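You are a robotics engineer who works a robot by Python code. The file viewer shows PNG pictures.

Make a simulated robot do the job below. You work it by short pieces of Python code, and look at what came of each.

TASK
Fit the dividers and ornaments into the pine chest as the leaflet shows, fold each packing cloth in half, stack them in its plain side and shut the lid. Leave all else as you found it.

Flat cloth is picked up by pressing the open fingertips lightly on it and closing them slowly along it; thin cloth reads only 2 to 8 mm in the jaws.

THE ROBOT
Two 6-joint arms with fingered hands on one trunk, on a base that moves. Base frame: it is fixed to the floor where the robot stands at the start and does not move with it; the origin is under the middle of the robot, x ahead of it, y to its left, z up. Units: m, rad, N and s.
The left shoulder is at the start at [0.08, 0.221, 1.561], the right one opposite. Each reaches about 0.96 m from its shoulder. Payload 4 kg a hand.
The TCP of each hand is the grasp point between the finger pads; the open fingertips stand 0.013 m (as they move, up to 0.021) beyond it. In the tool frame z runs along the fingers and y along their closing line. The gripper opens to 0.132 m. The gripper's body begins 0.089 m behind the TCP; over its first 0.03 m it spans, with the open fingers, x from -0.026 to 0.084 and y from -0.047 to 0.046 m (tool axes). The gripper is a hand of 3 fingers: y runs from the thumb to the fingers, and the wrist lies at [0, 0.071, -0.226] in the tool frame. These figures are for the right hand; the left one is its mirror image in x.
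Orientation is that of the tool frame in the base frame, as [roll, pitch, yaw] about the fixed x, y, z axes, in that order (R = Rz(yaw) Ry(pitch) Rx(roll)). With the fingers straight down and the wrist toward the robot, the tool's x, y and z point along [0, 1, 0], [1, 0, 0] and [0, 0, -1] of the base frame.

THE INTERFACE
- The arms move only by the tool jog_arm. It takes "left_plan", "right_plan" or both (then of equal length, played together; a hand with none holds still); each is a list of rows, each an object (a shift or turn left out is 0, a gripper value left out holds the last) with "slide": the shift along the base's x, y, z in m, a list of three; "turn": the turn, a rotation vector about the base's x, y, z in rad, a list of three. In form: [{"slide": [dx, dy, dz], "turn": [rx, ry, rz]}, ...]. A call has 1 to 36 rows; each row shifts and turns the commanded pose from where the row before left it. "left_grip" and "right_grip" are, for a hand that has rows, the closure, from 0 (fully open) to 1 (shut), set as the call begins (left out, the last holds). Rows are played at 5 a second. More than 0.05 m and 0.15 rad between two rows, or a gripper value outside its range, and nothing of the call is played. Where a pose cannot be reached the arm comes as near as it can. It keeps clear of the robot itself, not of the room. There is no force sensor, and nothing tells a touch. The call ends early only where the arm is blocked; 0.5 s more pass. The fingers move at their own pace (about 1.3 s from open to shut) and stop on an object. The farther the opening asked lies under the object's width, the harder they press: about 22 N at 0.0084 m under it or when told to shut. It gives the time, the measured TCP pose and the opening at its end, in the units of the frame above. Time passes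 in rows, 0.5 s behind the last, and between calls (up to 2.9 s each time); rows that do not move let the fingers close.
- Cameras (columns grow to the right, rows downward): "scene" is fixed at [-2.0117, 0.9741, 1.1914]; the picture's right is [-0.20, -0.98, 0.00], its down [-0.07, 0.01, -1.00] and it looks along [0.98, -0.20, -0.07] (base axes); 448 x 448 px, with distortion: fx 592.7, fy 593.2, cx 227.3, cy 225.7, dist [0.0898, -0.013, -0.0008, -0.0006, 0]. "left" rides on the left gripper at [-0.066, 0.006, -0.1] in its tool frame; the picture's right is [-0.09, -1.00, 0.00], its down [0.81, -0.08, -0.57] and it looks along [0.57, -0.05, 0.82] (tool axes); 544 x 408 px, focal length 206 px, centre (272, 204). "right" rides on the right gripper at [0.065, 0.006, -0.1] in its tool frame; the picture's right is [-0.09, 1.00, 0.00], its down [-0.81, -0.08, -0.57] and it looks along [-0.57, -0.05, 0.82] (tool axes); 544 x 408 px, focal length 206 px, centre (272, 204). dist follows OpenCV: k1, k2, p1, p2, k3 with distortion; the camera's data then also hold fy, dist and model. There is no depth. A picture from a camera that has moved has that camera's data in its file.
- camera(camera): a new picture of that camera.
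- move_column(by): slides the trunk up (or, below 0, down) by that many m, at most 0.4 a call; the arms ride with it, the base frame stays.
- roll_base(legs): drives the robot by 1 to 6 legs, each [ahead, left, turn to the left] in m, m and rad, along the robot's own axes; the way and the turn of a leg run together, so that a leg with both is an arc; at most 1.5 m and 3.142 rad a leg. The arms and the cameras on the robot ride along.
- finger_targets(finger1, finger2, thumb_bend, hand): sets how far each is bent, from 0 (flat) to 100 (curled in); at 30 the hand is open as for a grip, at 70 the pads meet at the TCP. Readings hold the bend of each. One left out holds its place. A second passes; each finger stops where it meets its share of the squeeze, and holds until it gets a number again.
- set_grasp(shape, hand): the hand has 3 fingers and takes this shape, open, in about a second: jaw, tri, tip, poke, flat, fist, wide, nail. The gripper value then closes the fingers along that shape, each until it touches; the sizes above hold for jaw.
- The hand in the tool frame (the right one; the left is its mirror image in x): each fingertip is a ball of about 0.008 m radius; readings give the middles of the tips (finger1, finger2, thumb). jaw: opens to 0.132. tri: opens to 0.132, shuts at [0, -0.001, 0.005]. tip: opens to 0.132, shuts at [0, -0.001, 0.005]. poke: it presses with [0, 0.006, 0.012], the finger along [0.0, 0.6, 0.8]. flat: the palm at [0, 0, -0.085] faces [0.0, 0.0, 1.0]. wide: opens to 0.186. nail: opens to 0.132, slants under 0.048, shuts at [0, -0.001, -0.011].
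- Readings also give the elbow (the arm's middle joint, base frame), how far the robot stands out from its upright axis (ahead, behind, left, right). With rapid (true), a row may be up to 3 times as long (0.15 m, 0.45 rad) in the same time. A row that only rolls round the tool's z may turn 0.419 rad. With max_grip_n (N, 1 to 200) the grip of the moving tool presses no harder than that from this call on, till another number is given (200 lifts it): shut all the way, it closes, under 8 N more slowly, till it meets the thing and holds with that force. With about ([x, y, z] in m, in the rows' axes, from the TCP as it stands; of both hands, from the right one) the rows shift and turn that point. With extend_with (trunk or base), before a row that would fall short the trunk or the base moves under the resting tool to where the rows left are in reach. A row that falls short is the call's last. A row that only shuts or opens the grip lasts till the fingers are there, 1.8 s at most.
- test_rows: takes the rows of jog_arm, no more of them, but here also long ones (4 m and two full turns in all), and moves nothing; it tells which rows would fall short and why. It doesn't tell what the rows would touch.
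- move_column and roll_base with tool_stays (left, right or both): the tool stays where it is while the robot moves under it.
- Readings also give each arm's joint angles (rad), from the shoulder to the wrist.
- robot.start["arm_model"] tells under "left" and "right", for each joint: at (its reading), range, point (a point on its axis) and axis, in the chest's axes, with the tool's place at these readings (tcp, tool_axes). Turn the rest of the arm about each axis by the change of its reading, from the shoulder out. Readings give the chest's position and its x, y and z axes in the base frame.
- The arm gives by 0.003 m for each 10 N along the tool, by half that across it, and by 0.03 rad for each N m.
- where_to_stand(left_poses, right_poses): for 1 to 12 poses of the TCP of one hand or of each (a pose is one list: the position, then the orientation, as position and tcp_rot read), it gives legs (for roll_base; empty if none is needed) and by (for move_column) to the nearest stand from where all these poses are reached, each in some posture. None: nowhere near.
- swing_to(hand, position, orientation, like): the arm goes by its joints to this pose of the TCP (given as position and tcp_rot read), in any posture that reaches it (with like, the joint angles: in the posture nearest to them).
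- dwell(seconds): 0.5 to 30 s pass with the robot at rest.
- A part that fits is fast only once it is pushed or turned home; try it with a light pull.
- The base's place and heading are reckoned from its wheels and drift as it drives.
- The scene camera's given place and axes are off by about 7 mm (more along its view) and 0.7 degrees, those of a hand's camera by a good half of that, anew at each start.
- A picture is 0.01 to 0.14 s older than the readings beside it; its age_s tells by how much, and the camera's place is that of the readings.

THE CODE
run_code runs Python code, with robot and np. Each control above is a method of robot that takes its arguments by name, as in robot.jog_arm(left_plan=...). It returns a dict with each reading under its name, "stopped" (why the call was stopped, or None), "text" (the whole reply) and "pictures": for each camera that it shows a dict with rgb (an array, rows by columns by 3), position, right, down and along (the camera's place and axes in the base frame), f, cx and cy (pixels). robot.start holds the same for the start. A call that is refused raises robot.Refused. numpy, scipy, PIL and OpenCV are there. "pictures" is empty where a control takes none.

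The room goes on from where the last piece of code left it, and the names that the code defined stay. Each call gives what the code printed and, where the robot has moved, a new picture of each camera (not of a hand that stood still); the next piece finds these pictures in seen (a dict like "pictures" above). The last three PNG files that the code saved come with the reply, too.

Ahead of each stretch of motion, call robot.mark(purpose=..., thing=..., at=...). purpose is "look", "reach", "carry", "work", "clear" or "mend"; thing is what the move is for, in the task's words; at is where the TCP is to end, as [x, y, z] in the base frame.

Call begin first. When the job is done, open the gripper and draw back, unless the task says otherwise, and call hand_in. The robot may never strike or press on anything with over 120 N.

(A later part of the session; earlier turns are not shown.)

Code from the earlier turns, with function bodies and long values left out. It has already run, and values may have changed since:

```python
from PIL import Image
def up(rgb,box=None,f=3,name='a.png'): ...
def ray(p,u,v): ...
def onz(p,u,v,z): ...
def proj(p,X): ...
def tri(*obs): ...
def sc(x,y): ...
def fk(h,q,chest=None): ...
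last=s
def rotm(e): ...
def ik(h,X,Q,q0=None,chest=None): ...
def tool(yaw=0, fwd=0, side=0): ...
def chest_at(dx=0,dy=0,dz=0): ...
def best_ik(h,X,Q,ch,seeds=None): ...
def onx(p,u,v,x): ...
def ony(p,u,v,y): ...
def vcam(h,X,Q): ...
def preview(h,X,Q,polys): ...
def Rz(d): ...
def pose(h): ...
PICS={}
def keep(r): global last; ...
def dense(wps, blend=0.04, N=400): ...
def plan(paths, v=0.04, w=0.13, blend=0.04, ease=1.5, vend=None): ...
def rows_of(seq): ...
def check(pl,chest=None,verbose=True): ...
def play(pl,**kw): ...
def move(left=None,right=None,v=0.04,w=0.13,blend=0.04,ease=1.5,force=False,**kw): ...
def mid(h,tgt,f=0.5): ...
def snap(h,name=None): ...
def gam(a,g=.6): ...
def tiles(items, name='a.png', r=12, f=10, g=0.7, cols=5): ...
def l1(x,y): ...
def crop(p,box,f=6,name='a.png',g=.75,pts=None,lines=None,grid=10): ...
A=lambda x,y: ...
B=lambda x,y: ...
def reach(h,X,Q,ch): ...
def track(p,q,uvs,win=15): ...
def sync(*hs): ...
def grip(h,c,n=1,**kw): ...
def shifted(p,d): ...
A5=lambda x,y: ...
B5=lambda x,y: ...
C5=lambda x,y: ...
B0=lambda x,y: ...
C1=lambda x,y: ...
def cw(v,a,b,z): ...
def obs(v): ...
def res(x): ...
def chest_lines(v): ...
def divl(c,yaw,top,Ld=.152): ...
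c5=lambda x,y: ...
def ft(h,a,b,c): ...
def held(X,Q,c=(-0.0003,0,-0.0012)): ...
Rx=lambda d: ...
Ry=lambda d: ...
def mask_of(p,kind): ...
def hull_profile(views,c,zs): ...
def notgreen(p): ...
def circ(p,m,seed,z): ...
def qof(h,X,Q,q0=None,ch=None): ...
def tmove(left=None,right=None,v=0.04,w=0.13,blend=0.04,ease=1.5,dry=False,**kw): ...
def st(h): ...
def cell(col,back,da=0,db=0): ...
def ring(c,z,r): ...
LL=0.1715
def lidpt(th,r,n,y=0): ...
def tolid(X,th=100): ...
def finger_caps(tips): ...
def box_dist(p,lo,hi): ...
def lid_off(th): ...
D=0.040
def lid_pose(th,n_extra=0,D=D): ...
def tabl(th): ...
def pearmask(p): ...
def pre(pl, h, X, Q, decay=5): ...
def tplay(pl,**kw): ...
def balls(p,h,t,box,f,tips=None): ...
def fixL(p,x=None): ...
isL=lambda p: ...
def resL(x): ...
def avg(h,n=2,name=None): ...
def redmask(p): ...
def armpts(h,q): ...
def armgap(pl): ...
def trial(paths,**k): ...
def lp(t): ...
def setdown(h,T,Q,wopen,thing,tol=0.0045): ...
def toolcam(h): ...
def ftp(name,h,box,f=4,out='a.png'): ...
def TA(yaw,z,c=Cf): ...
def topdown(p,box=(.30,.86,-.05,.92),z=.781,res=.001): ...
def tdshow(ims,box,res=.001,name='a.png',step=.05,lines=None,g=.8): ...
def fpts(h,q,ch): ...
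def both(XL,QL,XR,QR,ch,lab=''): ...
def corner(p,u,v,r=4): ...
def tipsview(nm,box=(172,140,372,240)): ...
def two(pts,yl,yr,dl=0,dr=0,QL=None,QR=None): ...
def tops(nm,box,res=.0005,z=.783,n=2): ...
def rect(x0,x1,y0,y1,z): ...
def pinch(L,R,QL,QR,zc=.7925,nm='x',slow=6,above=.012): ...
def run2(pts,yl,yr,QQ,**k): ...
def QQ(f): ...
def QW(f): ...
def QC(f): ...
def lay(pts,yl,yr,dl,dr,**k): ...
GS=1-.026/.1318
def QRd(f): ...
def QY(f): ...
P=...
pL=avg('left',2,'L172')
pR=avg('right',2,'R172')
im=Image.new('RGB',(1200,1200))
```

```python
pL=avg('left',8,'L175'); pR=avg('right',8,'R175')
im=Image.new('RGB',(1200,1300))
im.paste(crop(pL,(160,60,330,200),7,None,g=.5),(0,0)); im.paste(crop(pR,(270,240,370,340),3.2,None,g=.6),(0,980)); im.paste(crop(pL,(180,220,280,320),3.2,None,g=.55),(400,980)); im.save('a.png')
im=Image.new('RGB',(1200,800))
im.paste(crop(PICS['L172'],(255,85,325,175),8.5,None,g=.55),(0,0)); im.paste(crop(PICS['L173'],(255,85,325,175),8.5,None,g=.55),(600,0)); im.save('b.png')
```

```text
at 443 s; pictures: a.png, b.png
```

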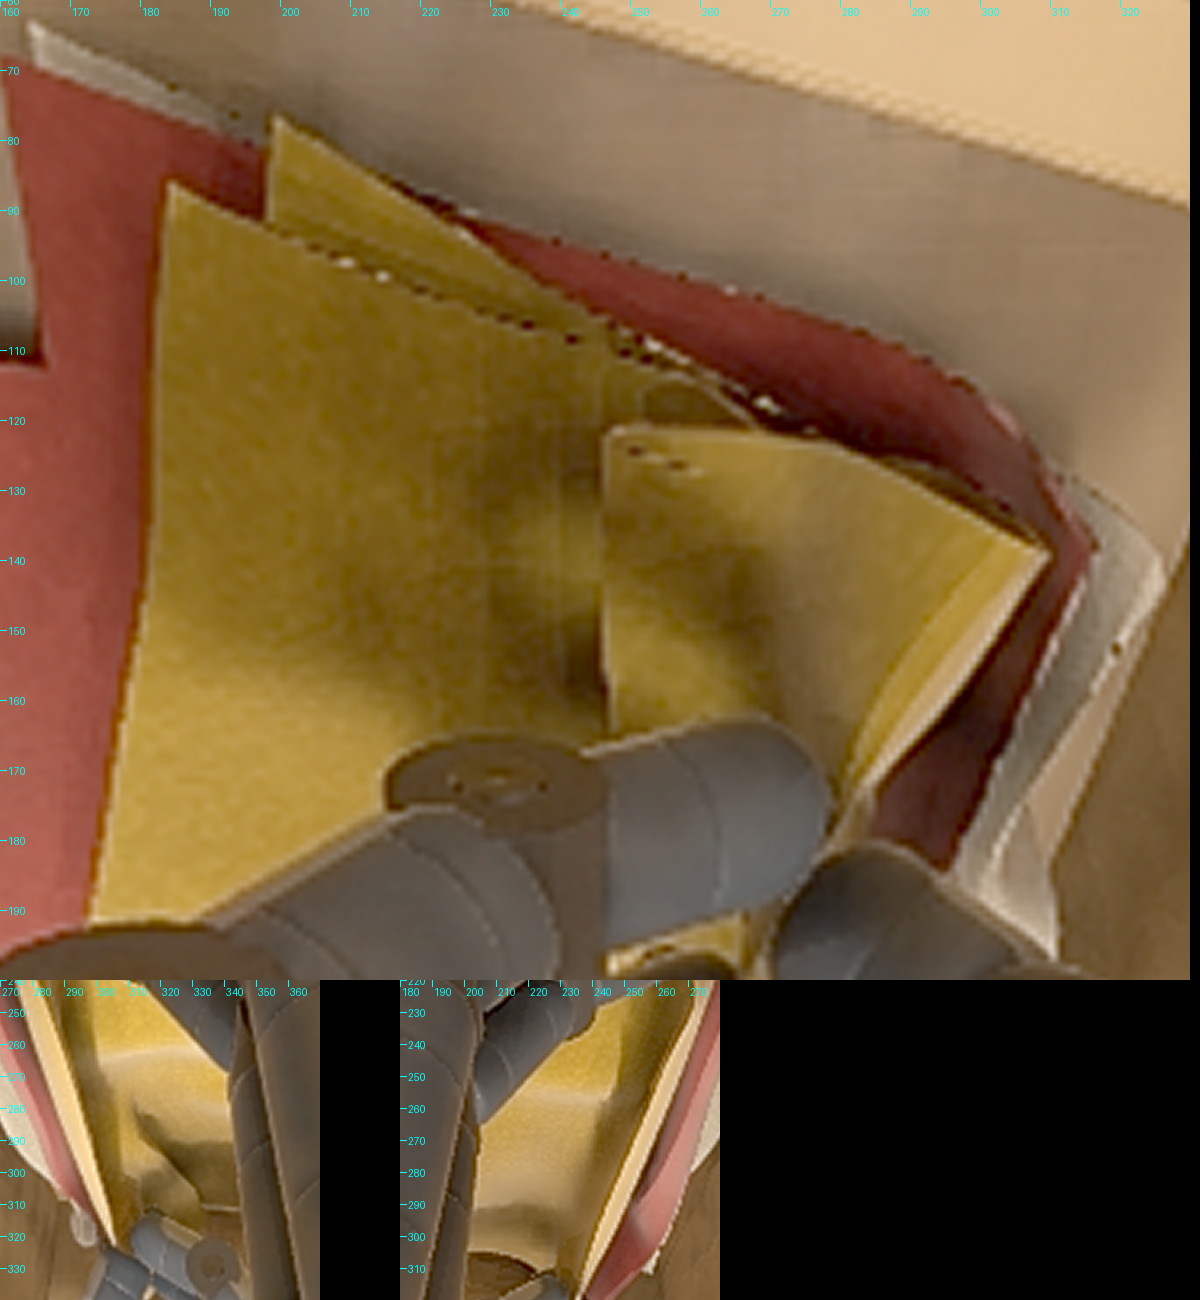

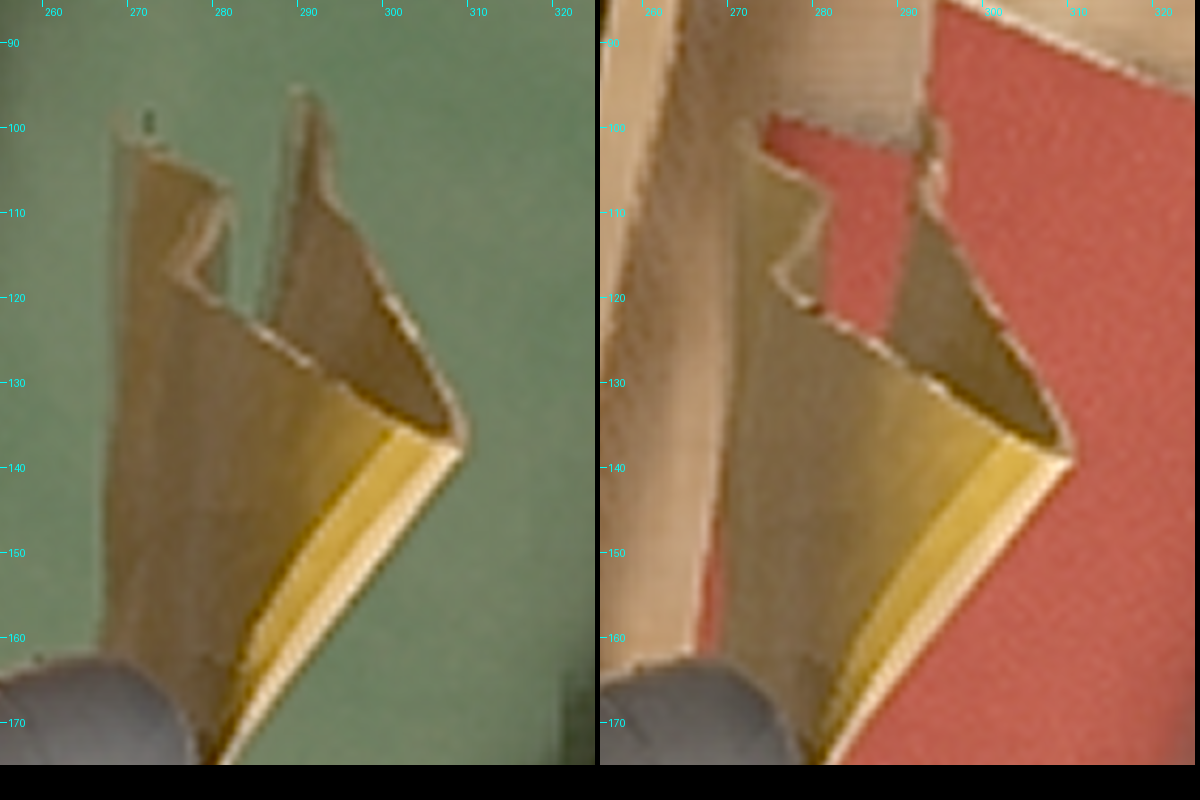

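```python
move(left=[([.786,.311,.842],QC(17)[0])],v=.006,w=.05,blend=0,ease=1)
robot.mark(purpose='clear',thing='yellow packing cloth',at=[.75,.134,.91])
P=dict(left=[([.786,.311,.844],QC(17)[0]),([.781,.311,.86],QC(14)[0]),([.75,.31,.915],QC(4)[0])],right=[([.773,.134,.844],QC(12)[1]),([.772,.134,.86],QC(10)[1]),([.75,.134,.915],QC(4)[1])])
play(trial(P,v=[.001,.008,.022],blend=.004,ease=1),left_grip=GS,right_grip=GS)
tops('176',(.64,.86,.05,.41),res=.0004,z=.805)
```

```text
left 4 rows, worst ik 0.0 min [-0.52  0.24  1.11 -0.92 -0.76 -2.02] max [-0.52  0.24  1.14 -0.78 -0.7  -1.89]
left at [0.7871 0.3116 0.8418] err mm [ 1.1  0.6 -0.2] rot err [-0.001  0.001  0.001] w 0.0
left 9 rows, worst ik 0.0 min [-0.52  0.21  1.11 -0.92 -1.06 -2.33] max [-0.51  0.24  1.43 -0.52 -0.7  -1.89]
right 9 rows, worst ik 0.0 min [-0.16  0.06  1.35 -0.44 -0.96 -2.73] max [-0.16  0.08  1.62 -0.27 -0.59 -2.53]
in reach
left at [0.7504 0.3109 0.9146] err mm [ 0.4  0.9 -0.4] rot err [ 0.001 -0.003 -0.   ] w 0.0266
right at [0.7504 0.1359 0.9157] err mm [0.4 1.9 0.7] rot err [-0.004 -0.002 -0.   ] w 0.0255
at 451 s; pictures: scene, right, left, a.png
```

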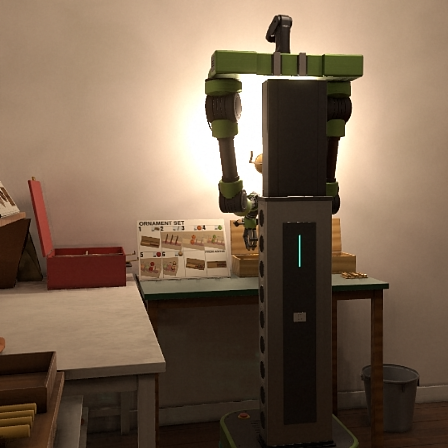

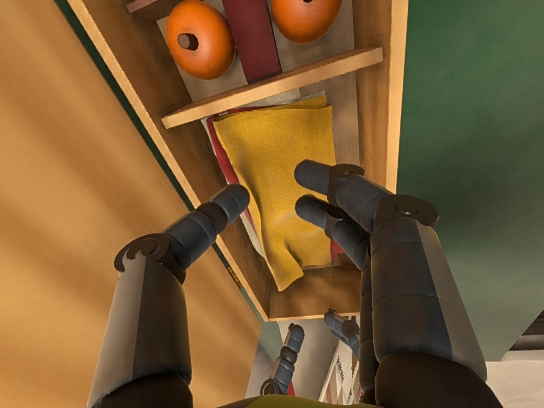

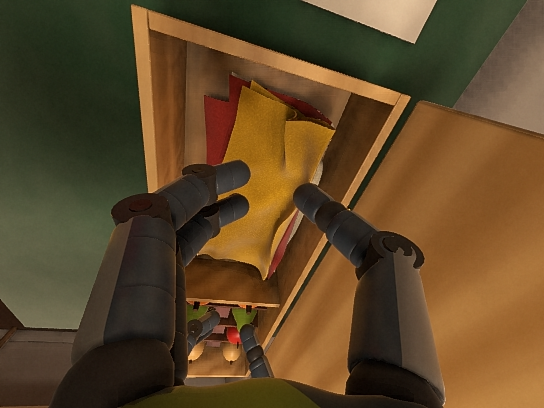

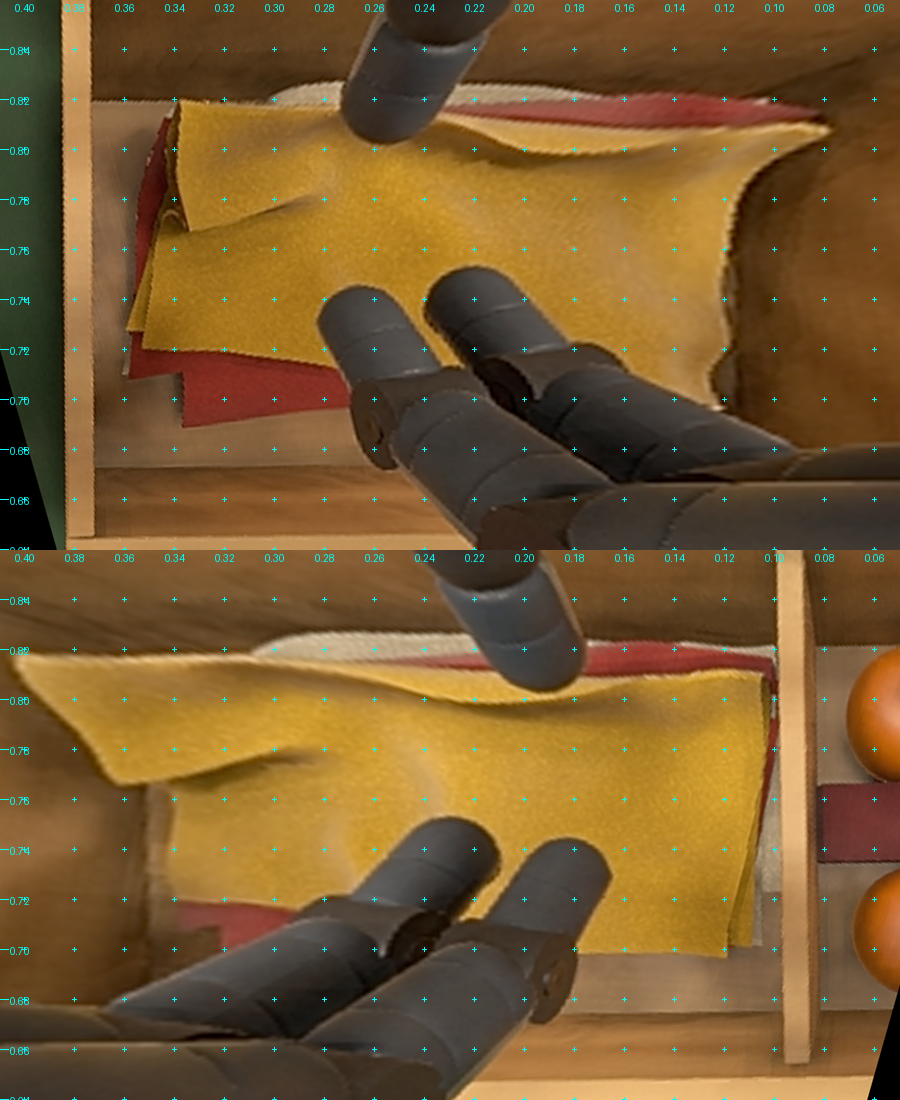

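```python
pL=avg('left',8,'L177'); pR=avg('right',8,'R177')
im=Image.new('RGB',(1200,1200))
im.paste(crop(pL,(195,60,345,160),4,None,g=.55),(0,0)); im.paste(crop(pR,(235,215,385,315),4,None,g=.75),(600,0))
im.paste(crop(pL,(170,210,320,310),4,None,g=.55),(0,400)); im.paste(crop(pR,(195,80,345,180),4,None,g=.75),(600,400)); im.save('a.png')
for nm,a,b in(('left fold corner',(335.5,128.5),(279,291.5)),('pleat',(285,122),(303.5,275)),('left top corner',(242.5,86),(331,263)),('right fold corner',(265,281),(212.5,123)),('right top corner',(196,257),(332,106))):
    print(nm,tri((pL,*a),(pR,*b)))
```

```text
left fold corner (array([0.8027, 0.3461, 0.8418]), [[-0.4, -0.1], [-0.2, 0.1]])
pleat (array([0.7633, 0.337 , 0.8243]), [[0.0, 0.0], [0.0, -0.0]])
left top corner (array([0.7206, 0.3521, 0.7967]), [[-0.1, -0.0], [-0.1, -0.0]])
right fold corner (array([0.8038, 0.1029, 0.8235]), [[0.2, 0.1], [0.3, -0.1]])
right top corner (array([0.6963, 0.1193, 0.8064]), [[0.7, 0.0], [1.1, -0.2]])
at 451 s; pictures: a.png
```

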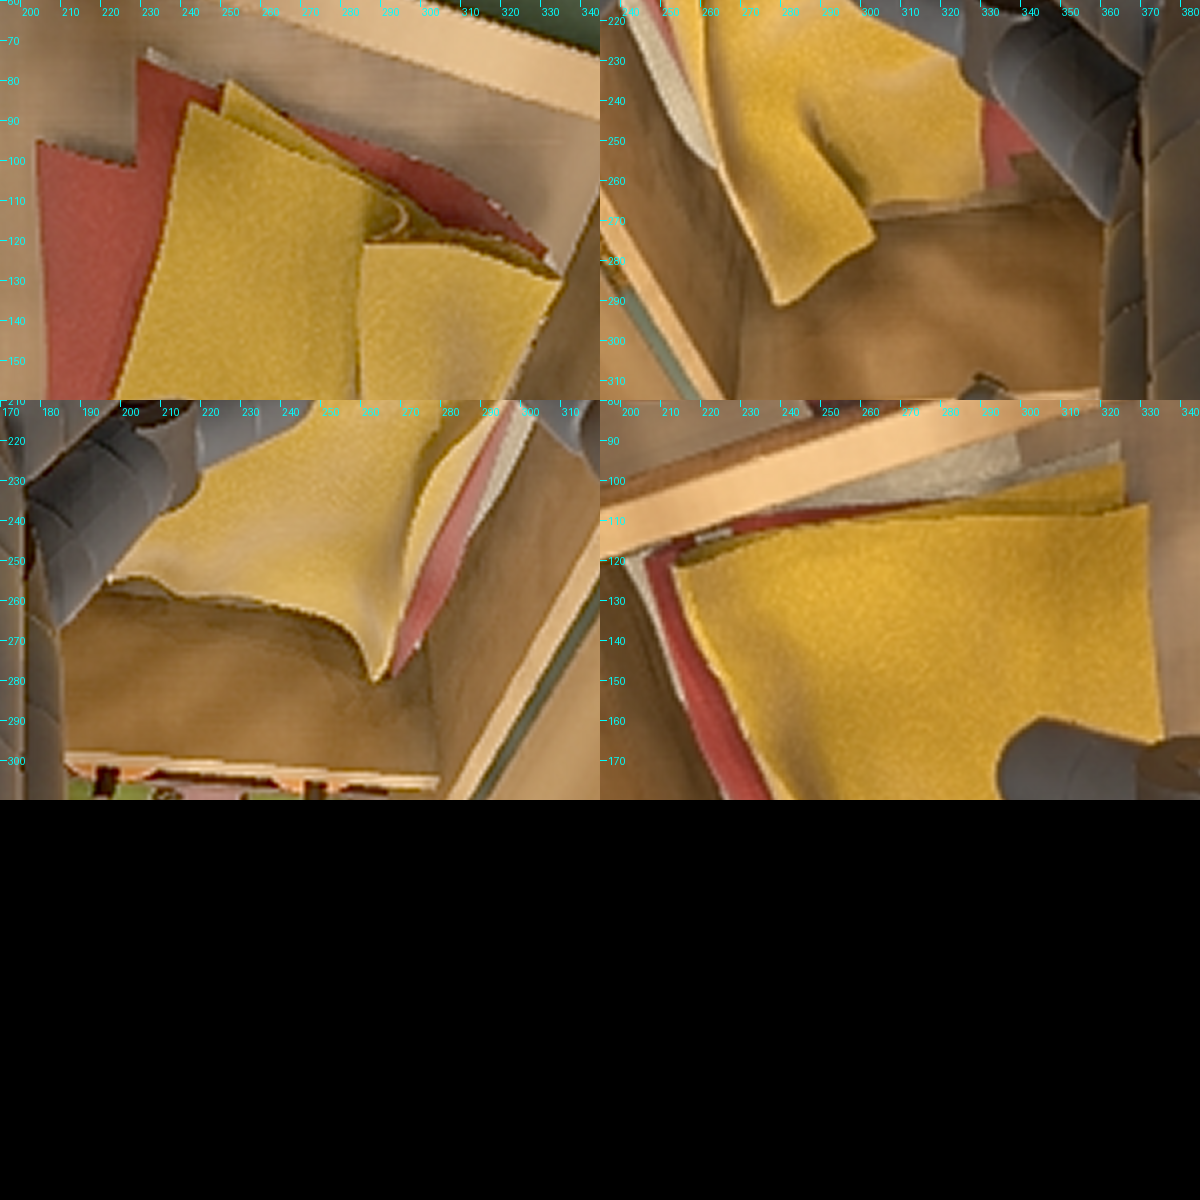

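```python
robot.mark(purpose='work',thing='yellow packing cloth',at=[.723,.315,.808])
Qs=QC(-3)[0]
play(trial(dict(left=[([.743,.315,.83],Qs),([.742,.315,.808],Qs)]),v=[.02,.006],blend=0,ease=1),left_grip=.97)
st('left')
dz=last['left_position'][2]-.808
z=.808 if dz<.0035 else .808+dz-.002
move(left=[([.723,.315,z],Qs)],v=.006,blend=0,ease=1)
robot.mark(purpose='clear',thing='yellow packing cloth',at=[.735,.31,.90])
move(left=[([.726,.315,.83],Qs),([.735,.31,.90],QC(0)[0])],v=[.01,.025],blend=.005,ease=1)
tops('178',(.64,.86,.05,.41),res=.0004,z=.80)
```

```text
left 9 rows, worst ik 0.0 min [-0.51  0.21  0.99 -0.52 -1.06 -2.33] max [-0.48  0.32  1.43 -0.49 -0.85 -2.23]
in reach
left at [0.7428 0.3161 0.8087] err mm [0.8 1.1 0.7] rot err [ 0.    -0.003 -0.002] w 0.004
left width 0.004 [[-0.0126, 0.0102, 0.0055], [0.0117, 0.0095, 0.0049], [0.0006, -0.0112, 0.0038]] [69.0, 69.0, 68.0] [0.7428, 0.3161, 0.8087] t 453.3
left 5 rows, worst ik 0.0 min [-0.5   0.26  0.99 -0.52 -0.88 -2.23] max [-0.48  0.32  1.07 -0.52 -0.85 -2.22]
left at [0.7248 0.3158 0.8089] err mm [1.8 0.8 0.9] rot err [-0.001 -0.004  0.   ] w 0.0046
left 7 rows, worst ik 0.0 min [-0.51  0.22  1.07 -0.52 -1.09 -2.35] max [-0.5   0.26  1.4  -0.48 -0.88 -2.22]
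left at [0.7357 0.311  0.8993] err mm [ 0.7  1.  -0.7] rot err [-0.     0.002  0.   ] w 0.005
at 457 s; pictures: scene, left, a.png
```

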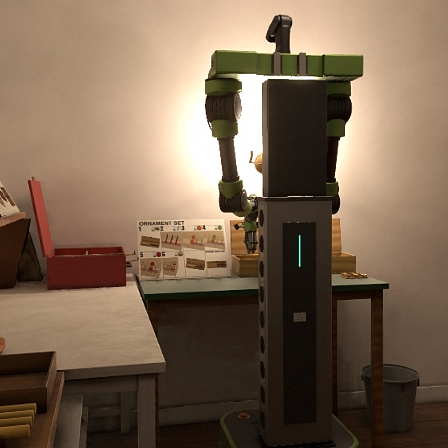

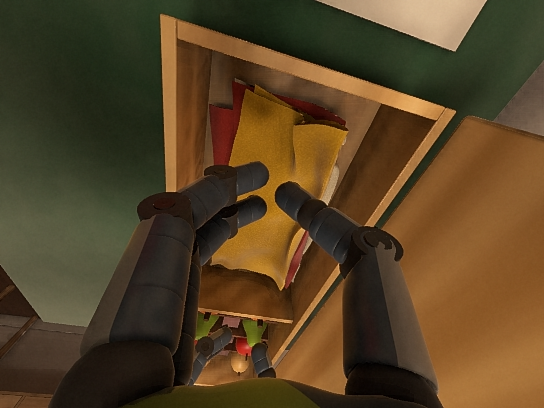

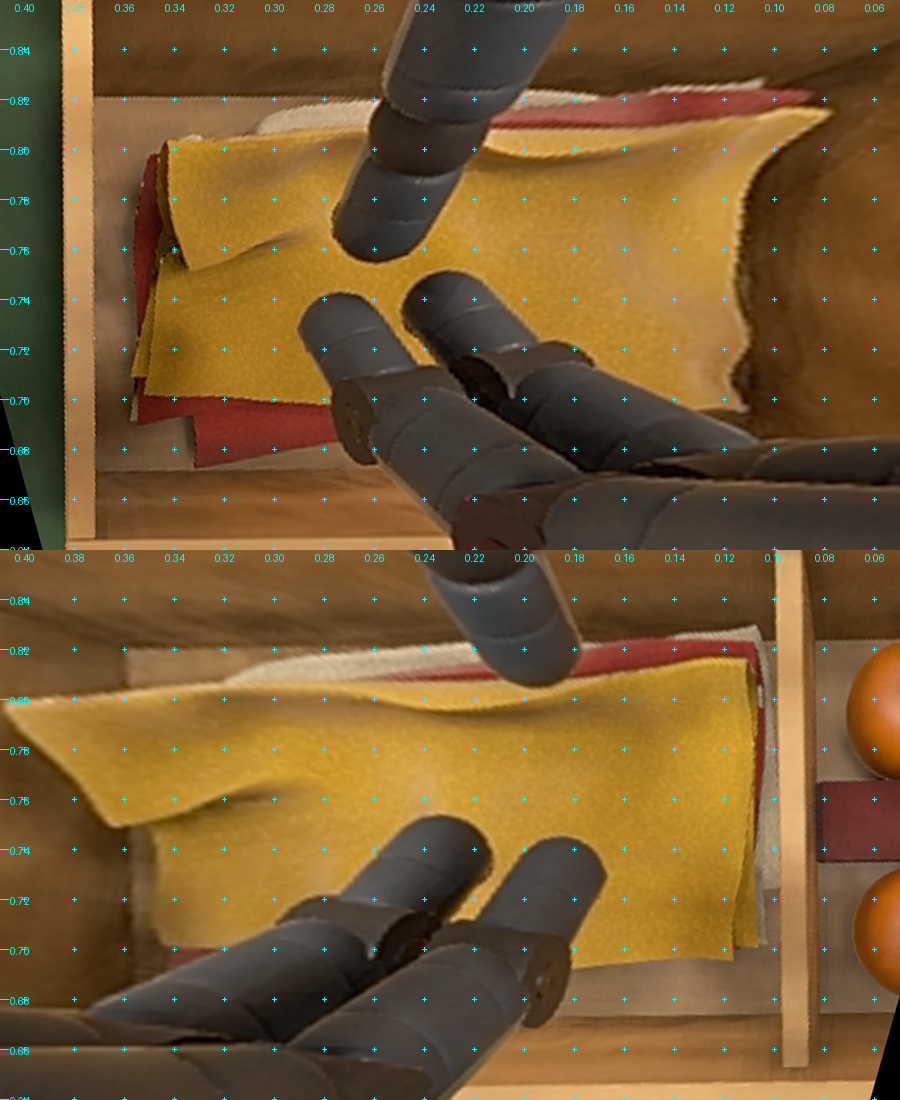

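```python
pL=avg('left',3,'Lf0'); pR=avg('right',3,'Rf0'); pS=avg('scene',2,'Sf0')
Image.fromarray(np.clip(pL['rgb'],0,255).astype(np.uint8)).resize((1088,816),Image.LANCZOS).save('a.png')
Image.fromarray(np.clip(pR['rgb'],0,255).astype(np.uint8)).resize((1088,816),Image.LANCZOS).save('b.png')
Image.fromarray(np.clip(pS['rgb'],0,255).astype(np.uint8)).resize((896,896),Image.LANCZOS).save('c.png')
print(LL,D)
```

```text
0.1715 0.04
at 457 s; pictures: a.png, b.png, c.png
```

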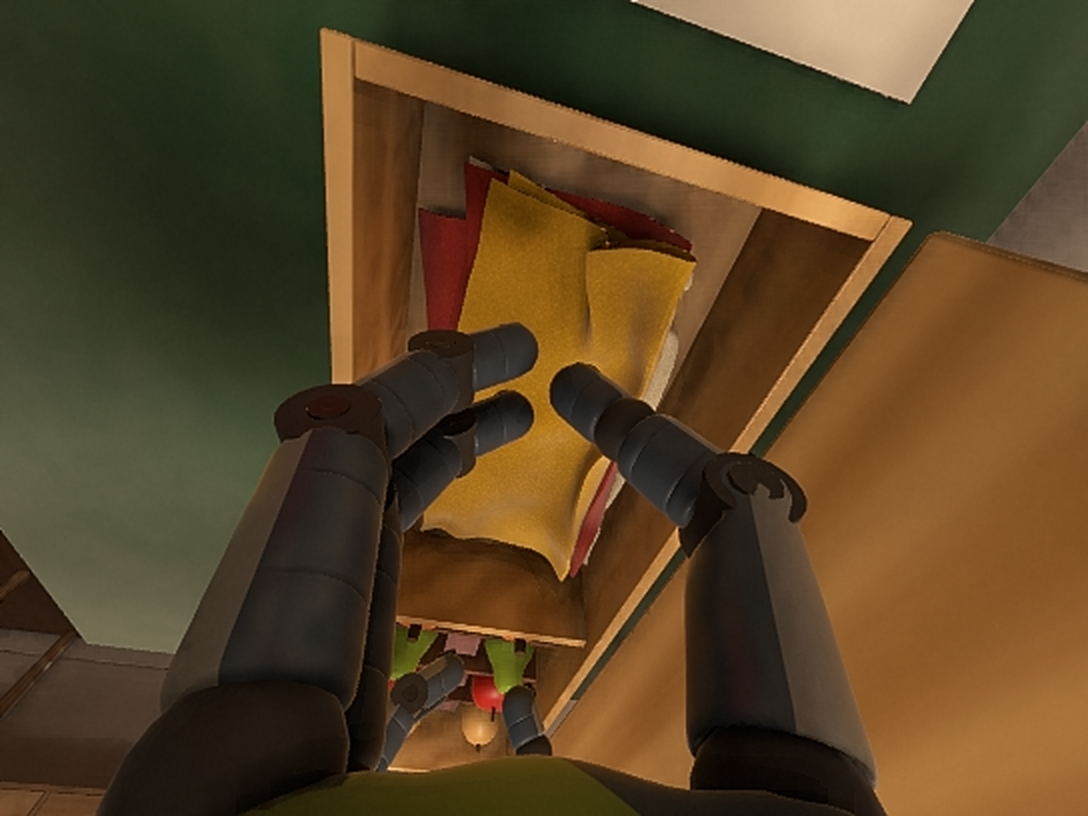

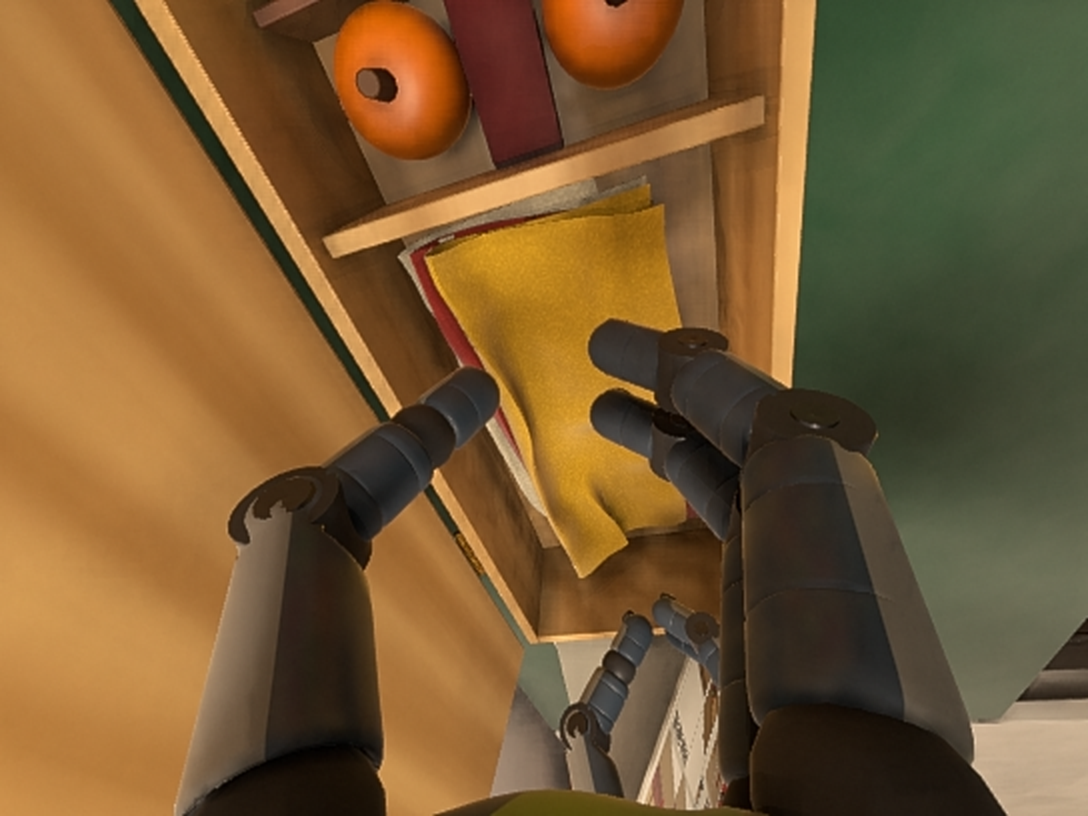

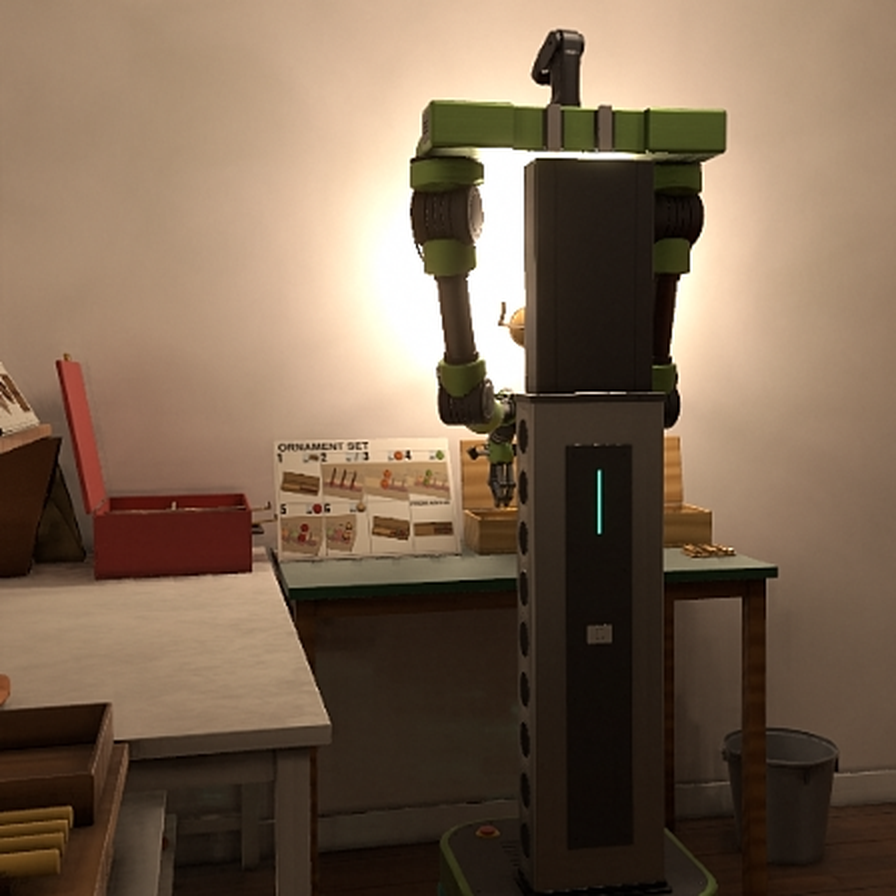

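```python
crop(pL,(195,65,365,235),6,'a.png',g=.7)
crop(pR,(230,190,370,320),7,'b.png',g=.7)
```

```text
at 457 s; pictures: a.png, b.png
```

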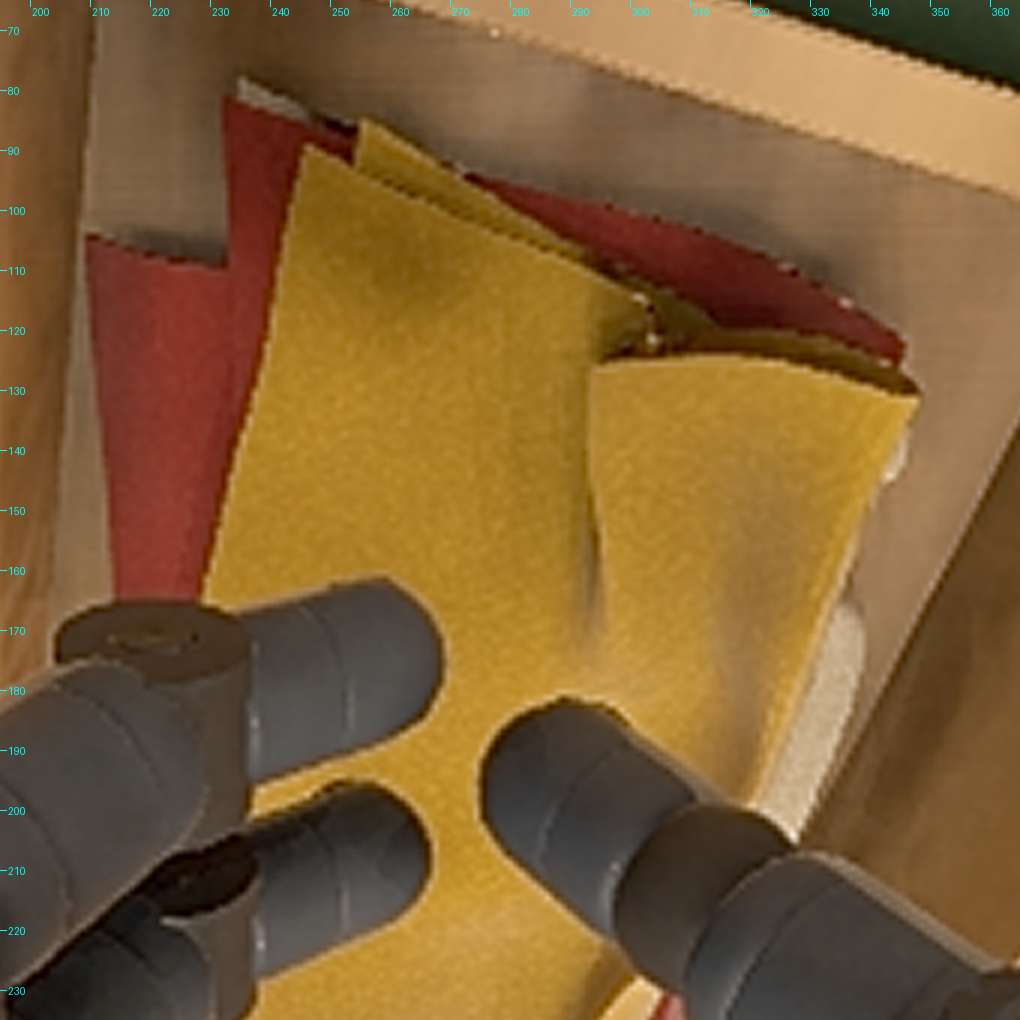

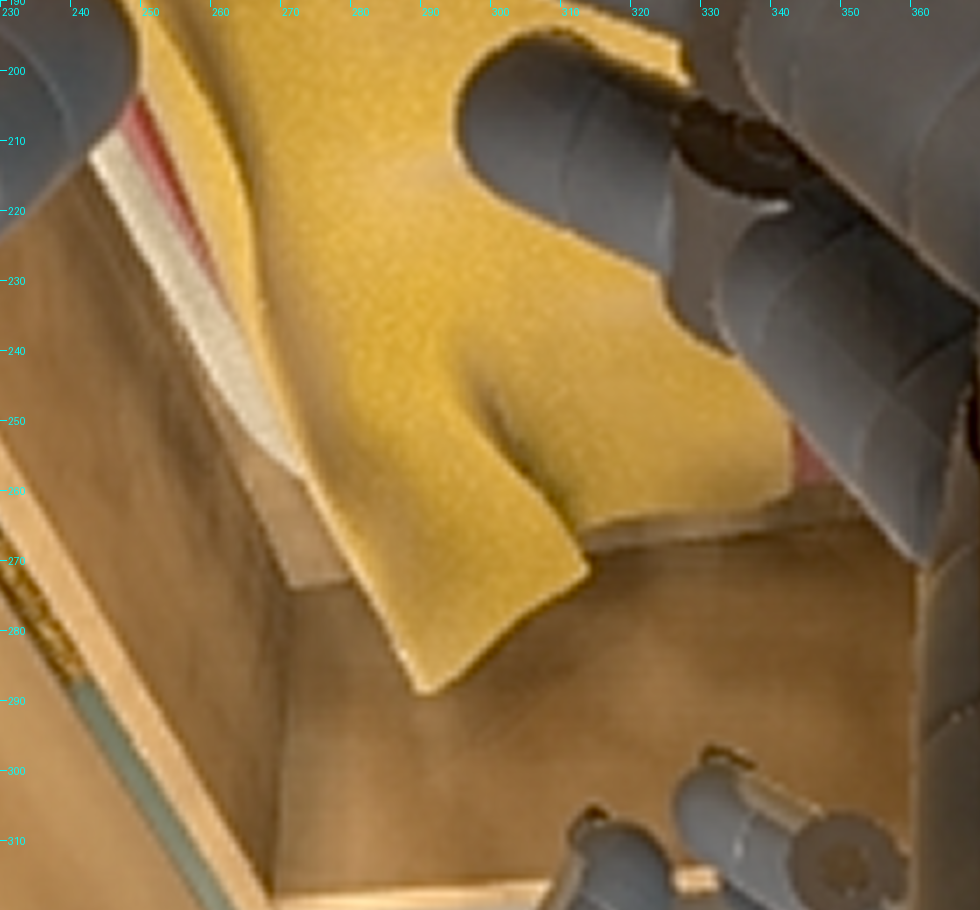

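```python
for nm,a,b in [('crest end',(293.5,126),(314,271.5)),('fold corner',(348,131),(291,289)),('valley',(302,115),(313,265.5)),('near corner',(245.5,89),(343,260)),('crest root',(296,175),(296,240)),('fold mid',(321,199),(268,240))]:
    print(nm,tri([(pL,*a),(pR,*b)]) if False else None, end=' ')
    try: print(tri((pL,a),(pR,b)))
    except Exception as e: print(e)
```

```text
crest end None not enough values to unpack (expected 3, got 2)
fold corner None not enough values to unpack (expected 3, got 2)
valley None not enough values to unpack (expected 3, got 2)
near corner None not enough values to unpack (expected 3, got 2)
crest root None not enough values to unpack (expected 3, got 2)
fold mid None not enough values to unpack (expected 3, got 2)
at 457 s; pictures: none, as the robot has not moved
```

```python
for nm,a,b in [('crest end',(293.5,126),(314,271.5)),('fold corner',(348,131),(291,289)),('valley',(302,115),(313,265.5)),('near corner',(245.5,89),(343,260)),('crest root',(296,175),(296,240)),('fold mid',(321,199),(268,240)),
   ('inner back-left rim',(441,108.5),(269,318)),]:
    print(nm,tri((pL,*a),(pR,*b)))
for z in (.80,.81,.82,.83,.84):
    print(z,[onz(pL,*uv,z)[:2].round(3).tolist() for uv in [(293.5,126),(294,150),(296,175),(348,131),(334,165),(321,199),(345,122)]])
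print(pL['position'],pR['position'])
```

```text
crest end (array([0.748 , 0.3381, 0.8195]), [[-0.7, -0.2], [-0.4, 0.1]])
fold corner (array([0.7863, 0.3495, 0.8378]), [[-1.8, -0.6], [-0.9, 0.4]])
valley (array([0.752 , 0.3458, 0.8033]), [[-3.7, -1.0], [-2.1, 0.6]])
near corner (array([0.7014, 0.3517, 0.794 ]), [[-0.0, 0.0], [-0.0, -0.0]])
crest root (array([0.767 , 0.287 , 0.8013]), [[-2.9, -0.9], [-2.1, 0.7]])
fold mid (array([0.8024, 0.2704, 0.8101]), [[-1.6, -0.6], [-1.2, 0.6]])
inner back-left rim (array([0.8266, 0.3811, 0.8624]), [[-1.3, -0.3], [-0.4, 0.3]])
0.8 [[0.752, 0.334], [0.76, 0.312], [0.771, 0.286], [0.804, 0.343], [0.805, 0.308], [0.809, 0.265], [0.797, 0.35]]
0.81 [[0.75, 0.336], [0.758, 0.315], [0.768, 0.291], [0.799, 0.345], [0.801, 0.311], [0.804, 0.27], [0.793, 0.351]]
0.82 [[0.749, 0.338], [0.756, 0.318], [0.766, 0.295], [0.795, 0.347], [0.797, 0.314], [0.8, 0.276], [0.789, 0.353]]
0.83 [[0.747, 0.34], [0.754, 0.322], [0.763, 0.299], [0.791, 0.348], [0.793, 0.318], [0.796, 0.281], [0.786, 0.354]]
0.84 [[0.745, 0.342], [0.752, 0.325], [0.761, 0.304], [0.787, 0.35], [0.788, 0.321], [0.791, 0.286], [0.782, 0.355]]
[0.7194 0.3758 1.0029] [0.726  0.0718 1.0137]
at 457 s; pictures: none, as the robot has not moved
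```

```python
X,Q=pose('left')
def ontoolx(p,u,v,x):
    o,d=ray(p,u,v); o=Q.T@(o-X); d=Q.T@d; return o+d*(x-o[0])/d[0]
for nm,uv,x in [('f tip',(258,177),-.012),('f dist joint',(220,172),-.021),('f mid joint',(165,203),-.023),('f mid outer',(138,208),-.023),('f prox outer',(82,345),-.02),('f prox outer2',(110,280),-.02),
                ('t tip',(288,196),0),('t dist joint',(311,213),-.009),('t mid joint',(377,240),-.011),('t mid outer',(403,250),-.011),('t prox outer',(437,390),-.008)]:
    print(nm,ontoolx(pL,*uv,x).round(4))
```

```text
f tip [-0.012   0.008   0.0038]
f dist joint [-0.021   0.0261 -0.0119]
f mid joint [-0.023   0.0386 -0.0435]
f mid outer [-0.023   0.0457 -0.0474]
f prox outer [-0.02    0.0364 -0.0865]
f prox outer2 [-0.02    0.04   -0.0726]
t tip [ 0.     -0.0112  0.005 ]
t dist joint [-0.009  -0.0193 -0.0237]
t mid joint [-0.011  -0.0435 -0.0419]
t mid outer [-0.011  -0.0519 -0.0467]
t prox outer [-0.008  -0.0387 -0.0884]
at 457 s; pictures: none, as the robot has not moved
```

```python
Qs=tool(-161,4); Xs=np.array([.733,.317,.8105])
pl=trial(dict(left=[(Xs+[0,0,.05],Qs),(Xs+[0,0,.012],Qs),(Xs,Qs)]),v=.022,blend=0.01)
print(armgap(pl) if pl else None)
if pl:
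    robot.mark(purpose='work',thing='yellow packing cloth: smooth the pleat',at=Xs.tolist())
    play(pl)
    pL=avg('left',2,'Lf1'); pR=avg('right',2,'Rf1')
    crop(pL,(150,70,420,290),4,'a.png',g=.7)
    crop(pR,(230,190,370,320),7,'b.png',g=.7)
```

```text
left 6 rows, worst ik 0.0 min [-0.54  0.2   1.08 -0.72 -1.09 -2.35] max [-0.51  0.24  1.4  -0.48 -0.9  -1.93]
in reach
0.15
left at [0.7336 0.3182 0.8103] err mm [ 0.6  1.2 -0.2] rot err [ 0.001 -0.003 -0.004] w 0.005
at 458 s; pictures: scene, left, a.png, b.png
```

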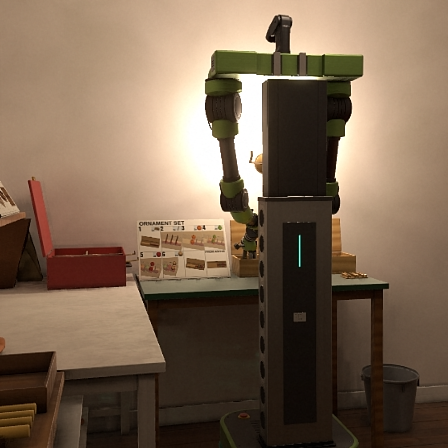

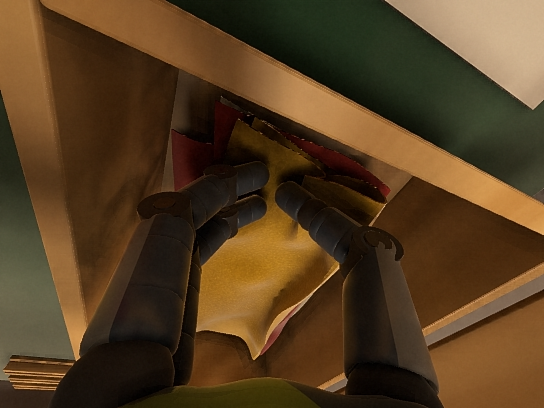

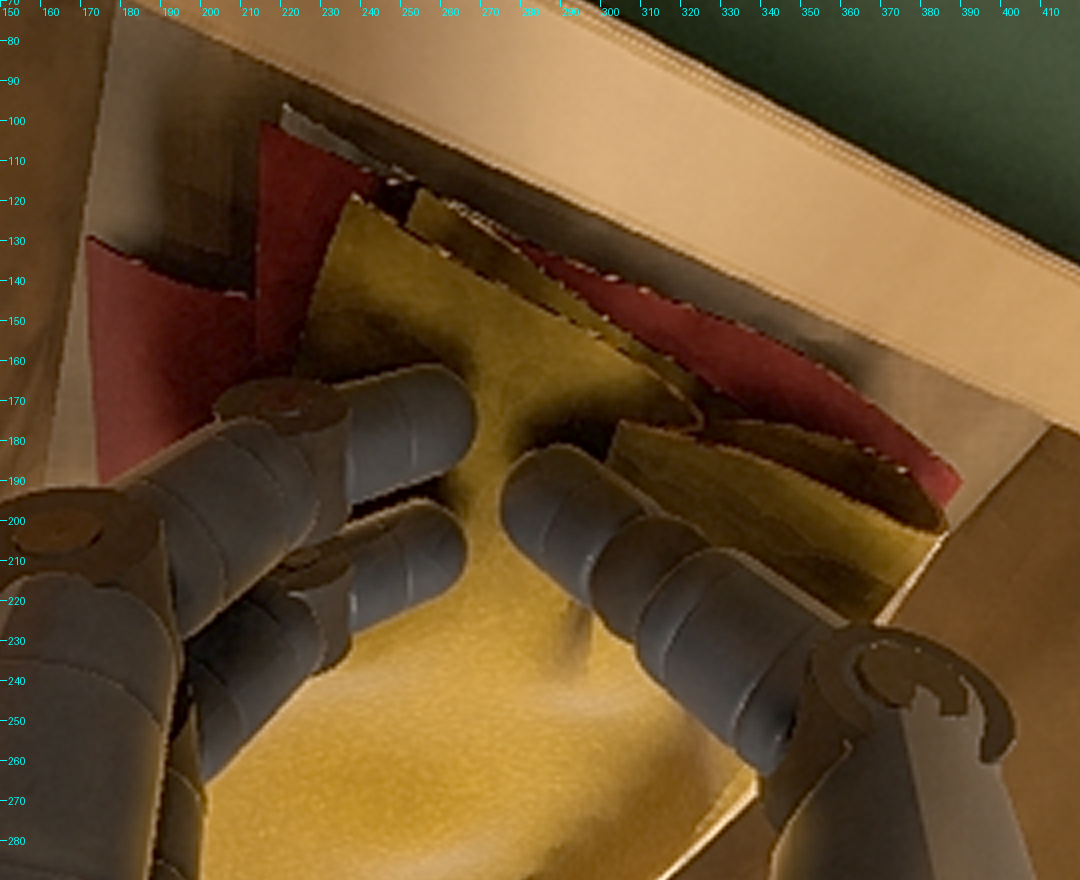

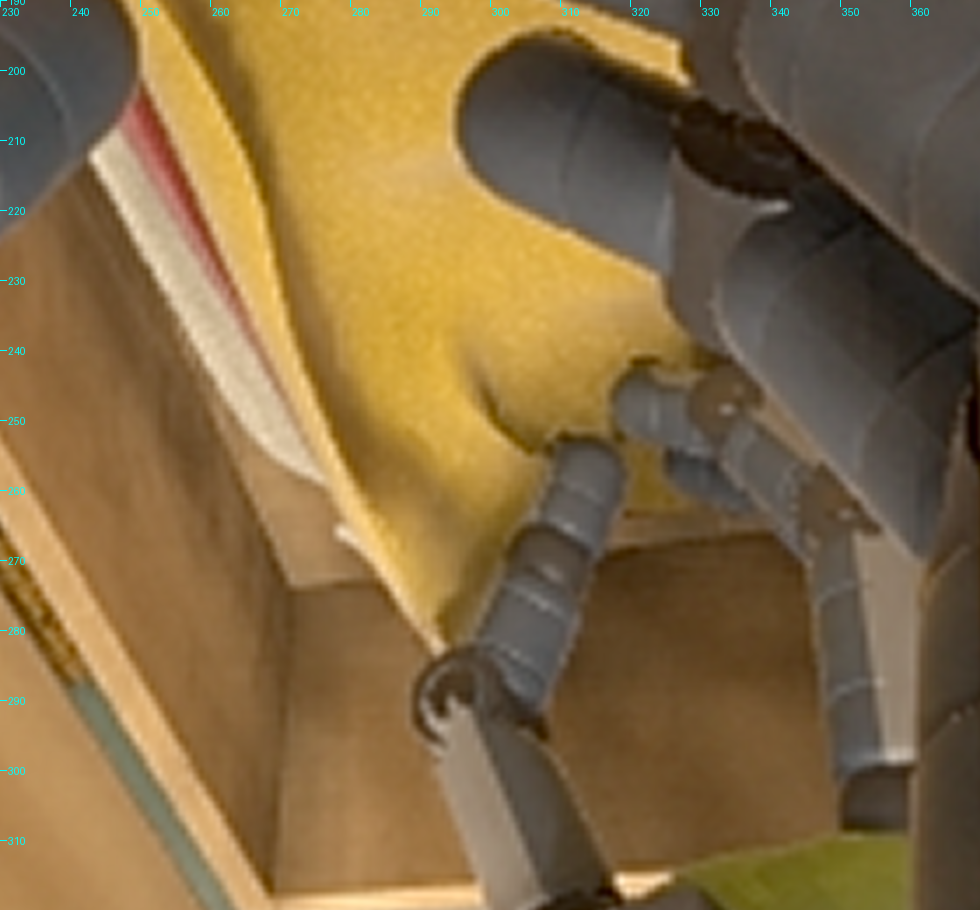

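```python
move(left=[(Xs+[0,0,-.0015],Qs)],v=.01,blend=0)
ft('left',None,None,48)
pL=avg('left',2,'Lf2'); pR=avg('right',2,'Rf2')
crop(pL,(150,70,460,290),3.4,'a.png',g=.7)
crop(pR,(230,190,370,320),7,'b.png',g=.7)
```

```text
left 2 rows, worst ik 0.0 min [-0.54  0.24  1.07 -0.72 -0.9  -1.93] max [-0.54  0.24  1.08 -0.72 -0.89 -1.92]
left at [0.7335 0.318  0.8096] err mm [0.5 1.  0.6] rot err [ 0.001 -0.003 -0.004] w 0.005
left width 0.0394 [[-0.0125, 0.0085, 0.005], [0.0116, 0.0094, 0.0053], [0.0, -0.0433, 0.0044]] [70.0, 69.0, 49.0] [0.7335, 0.3179, 0.8093]
at 460 s; pictures: scene, left, a.png, b.png
```

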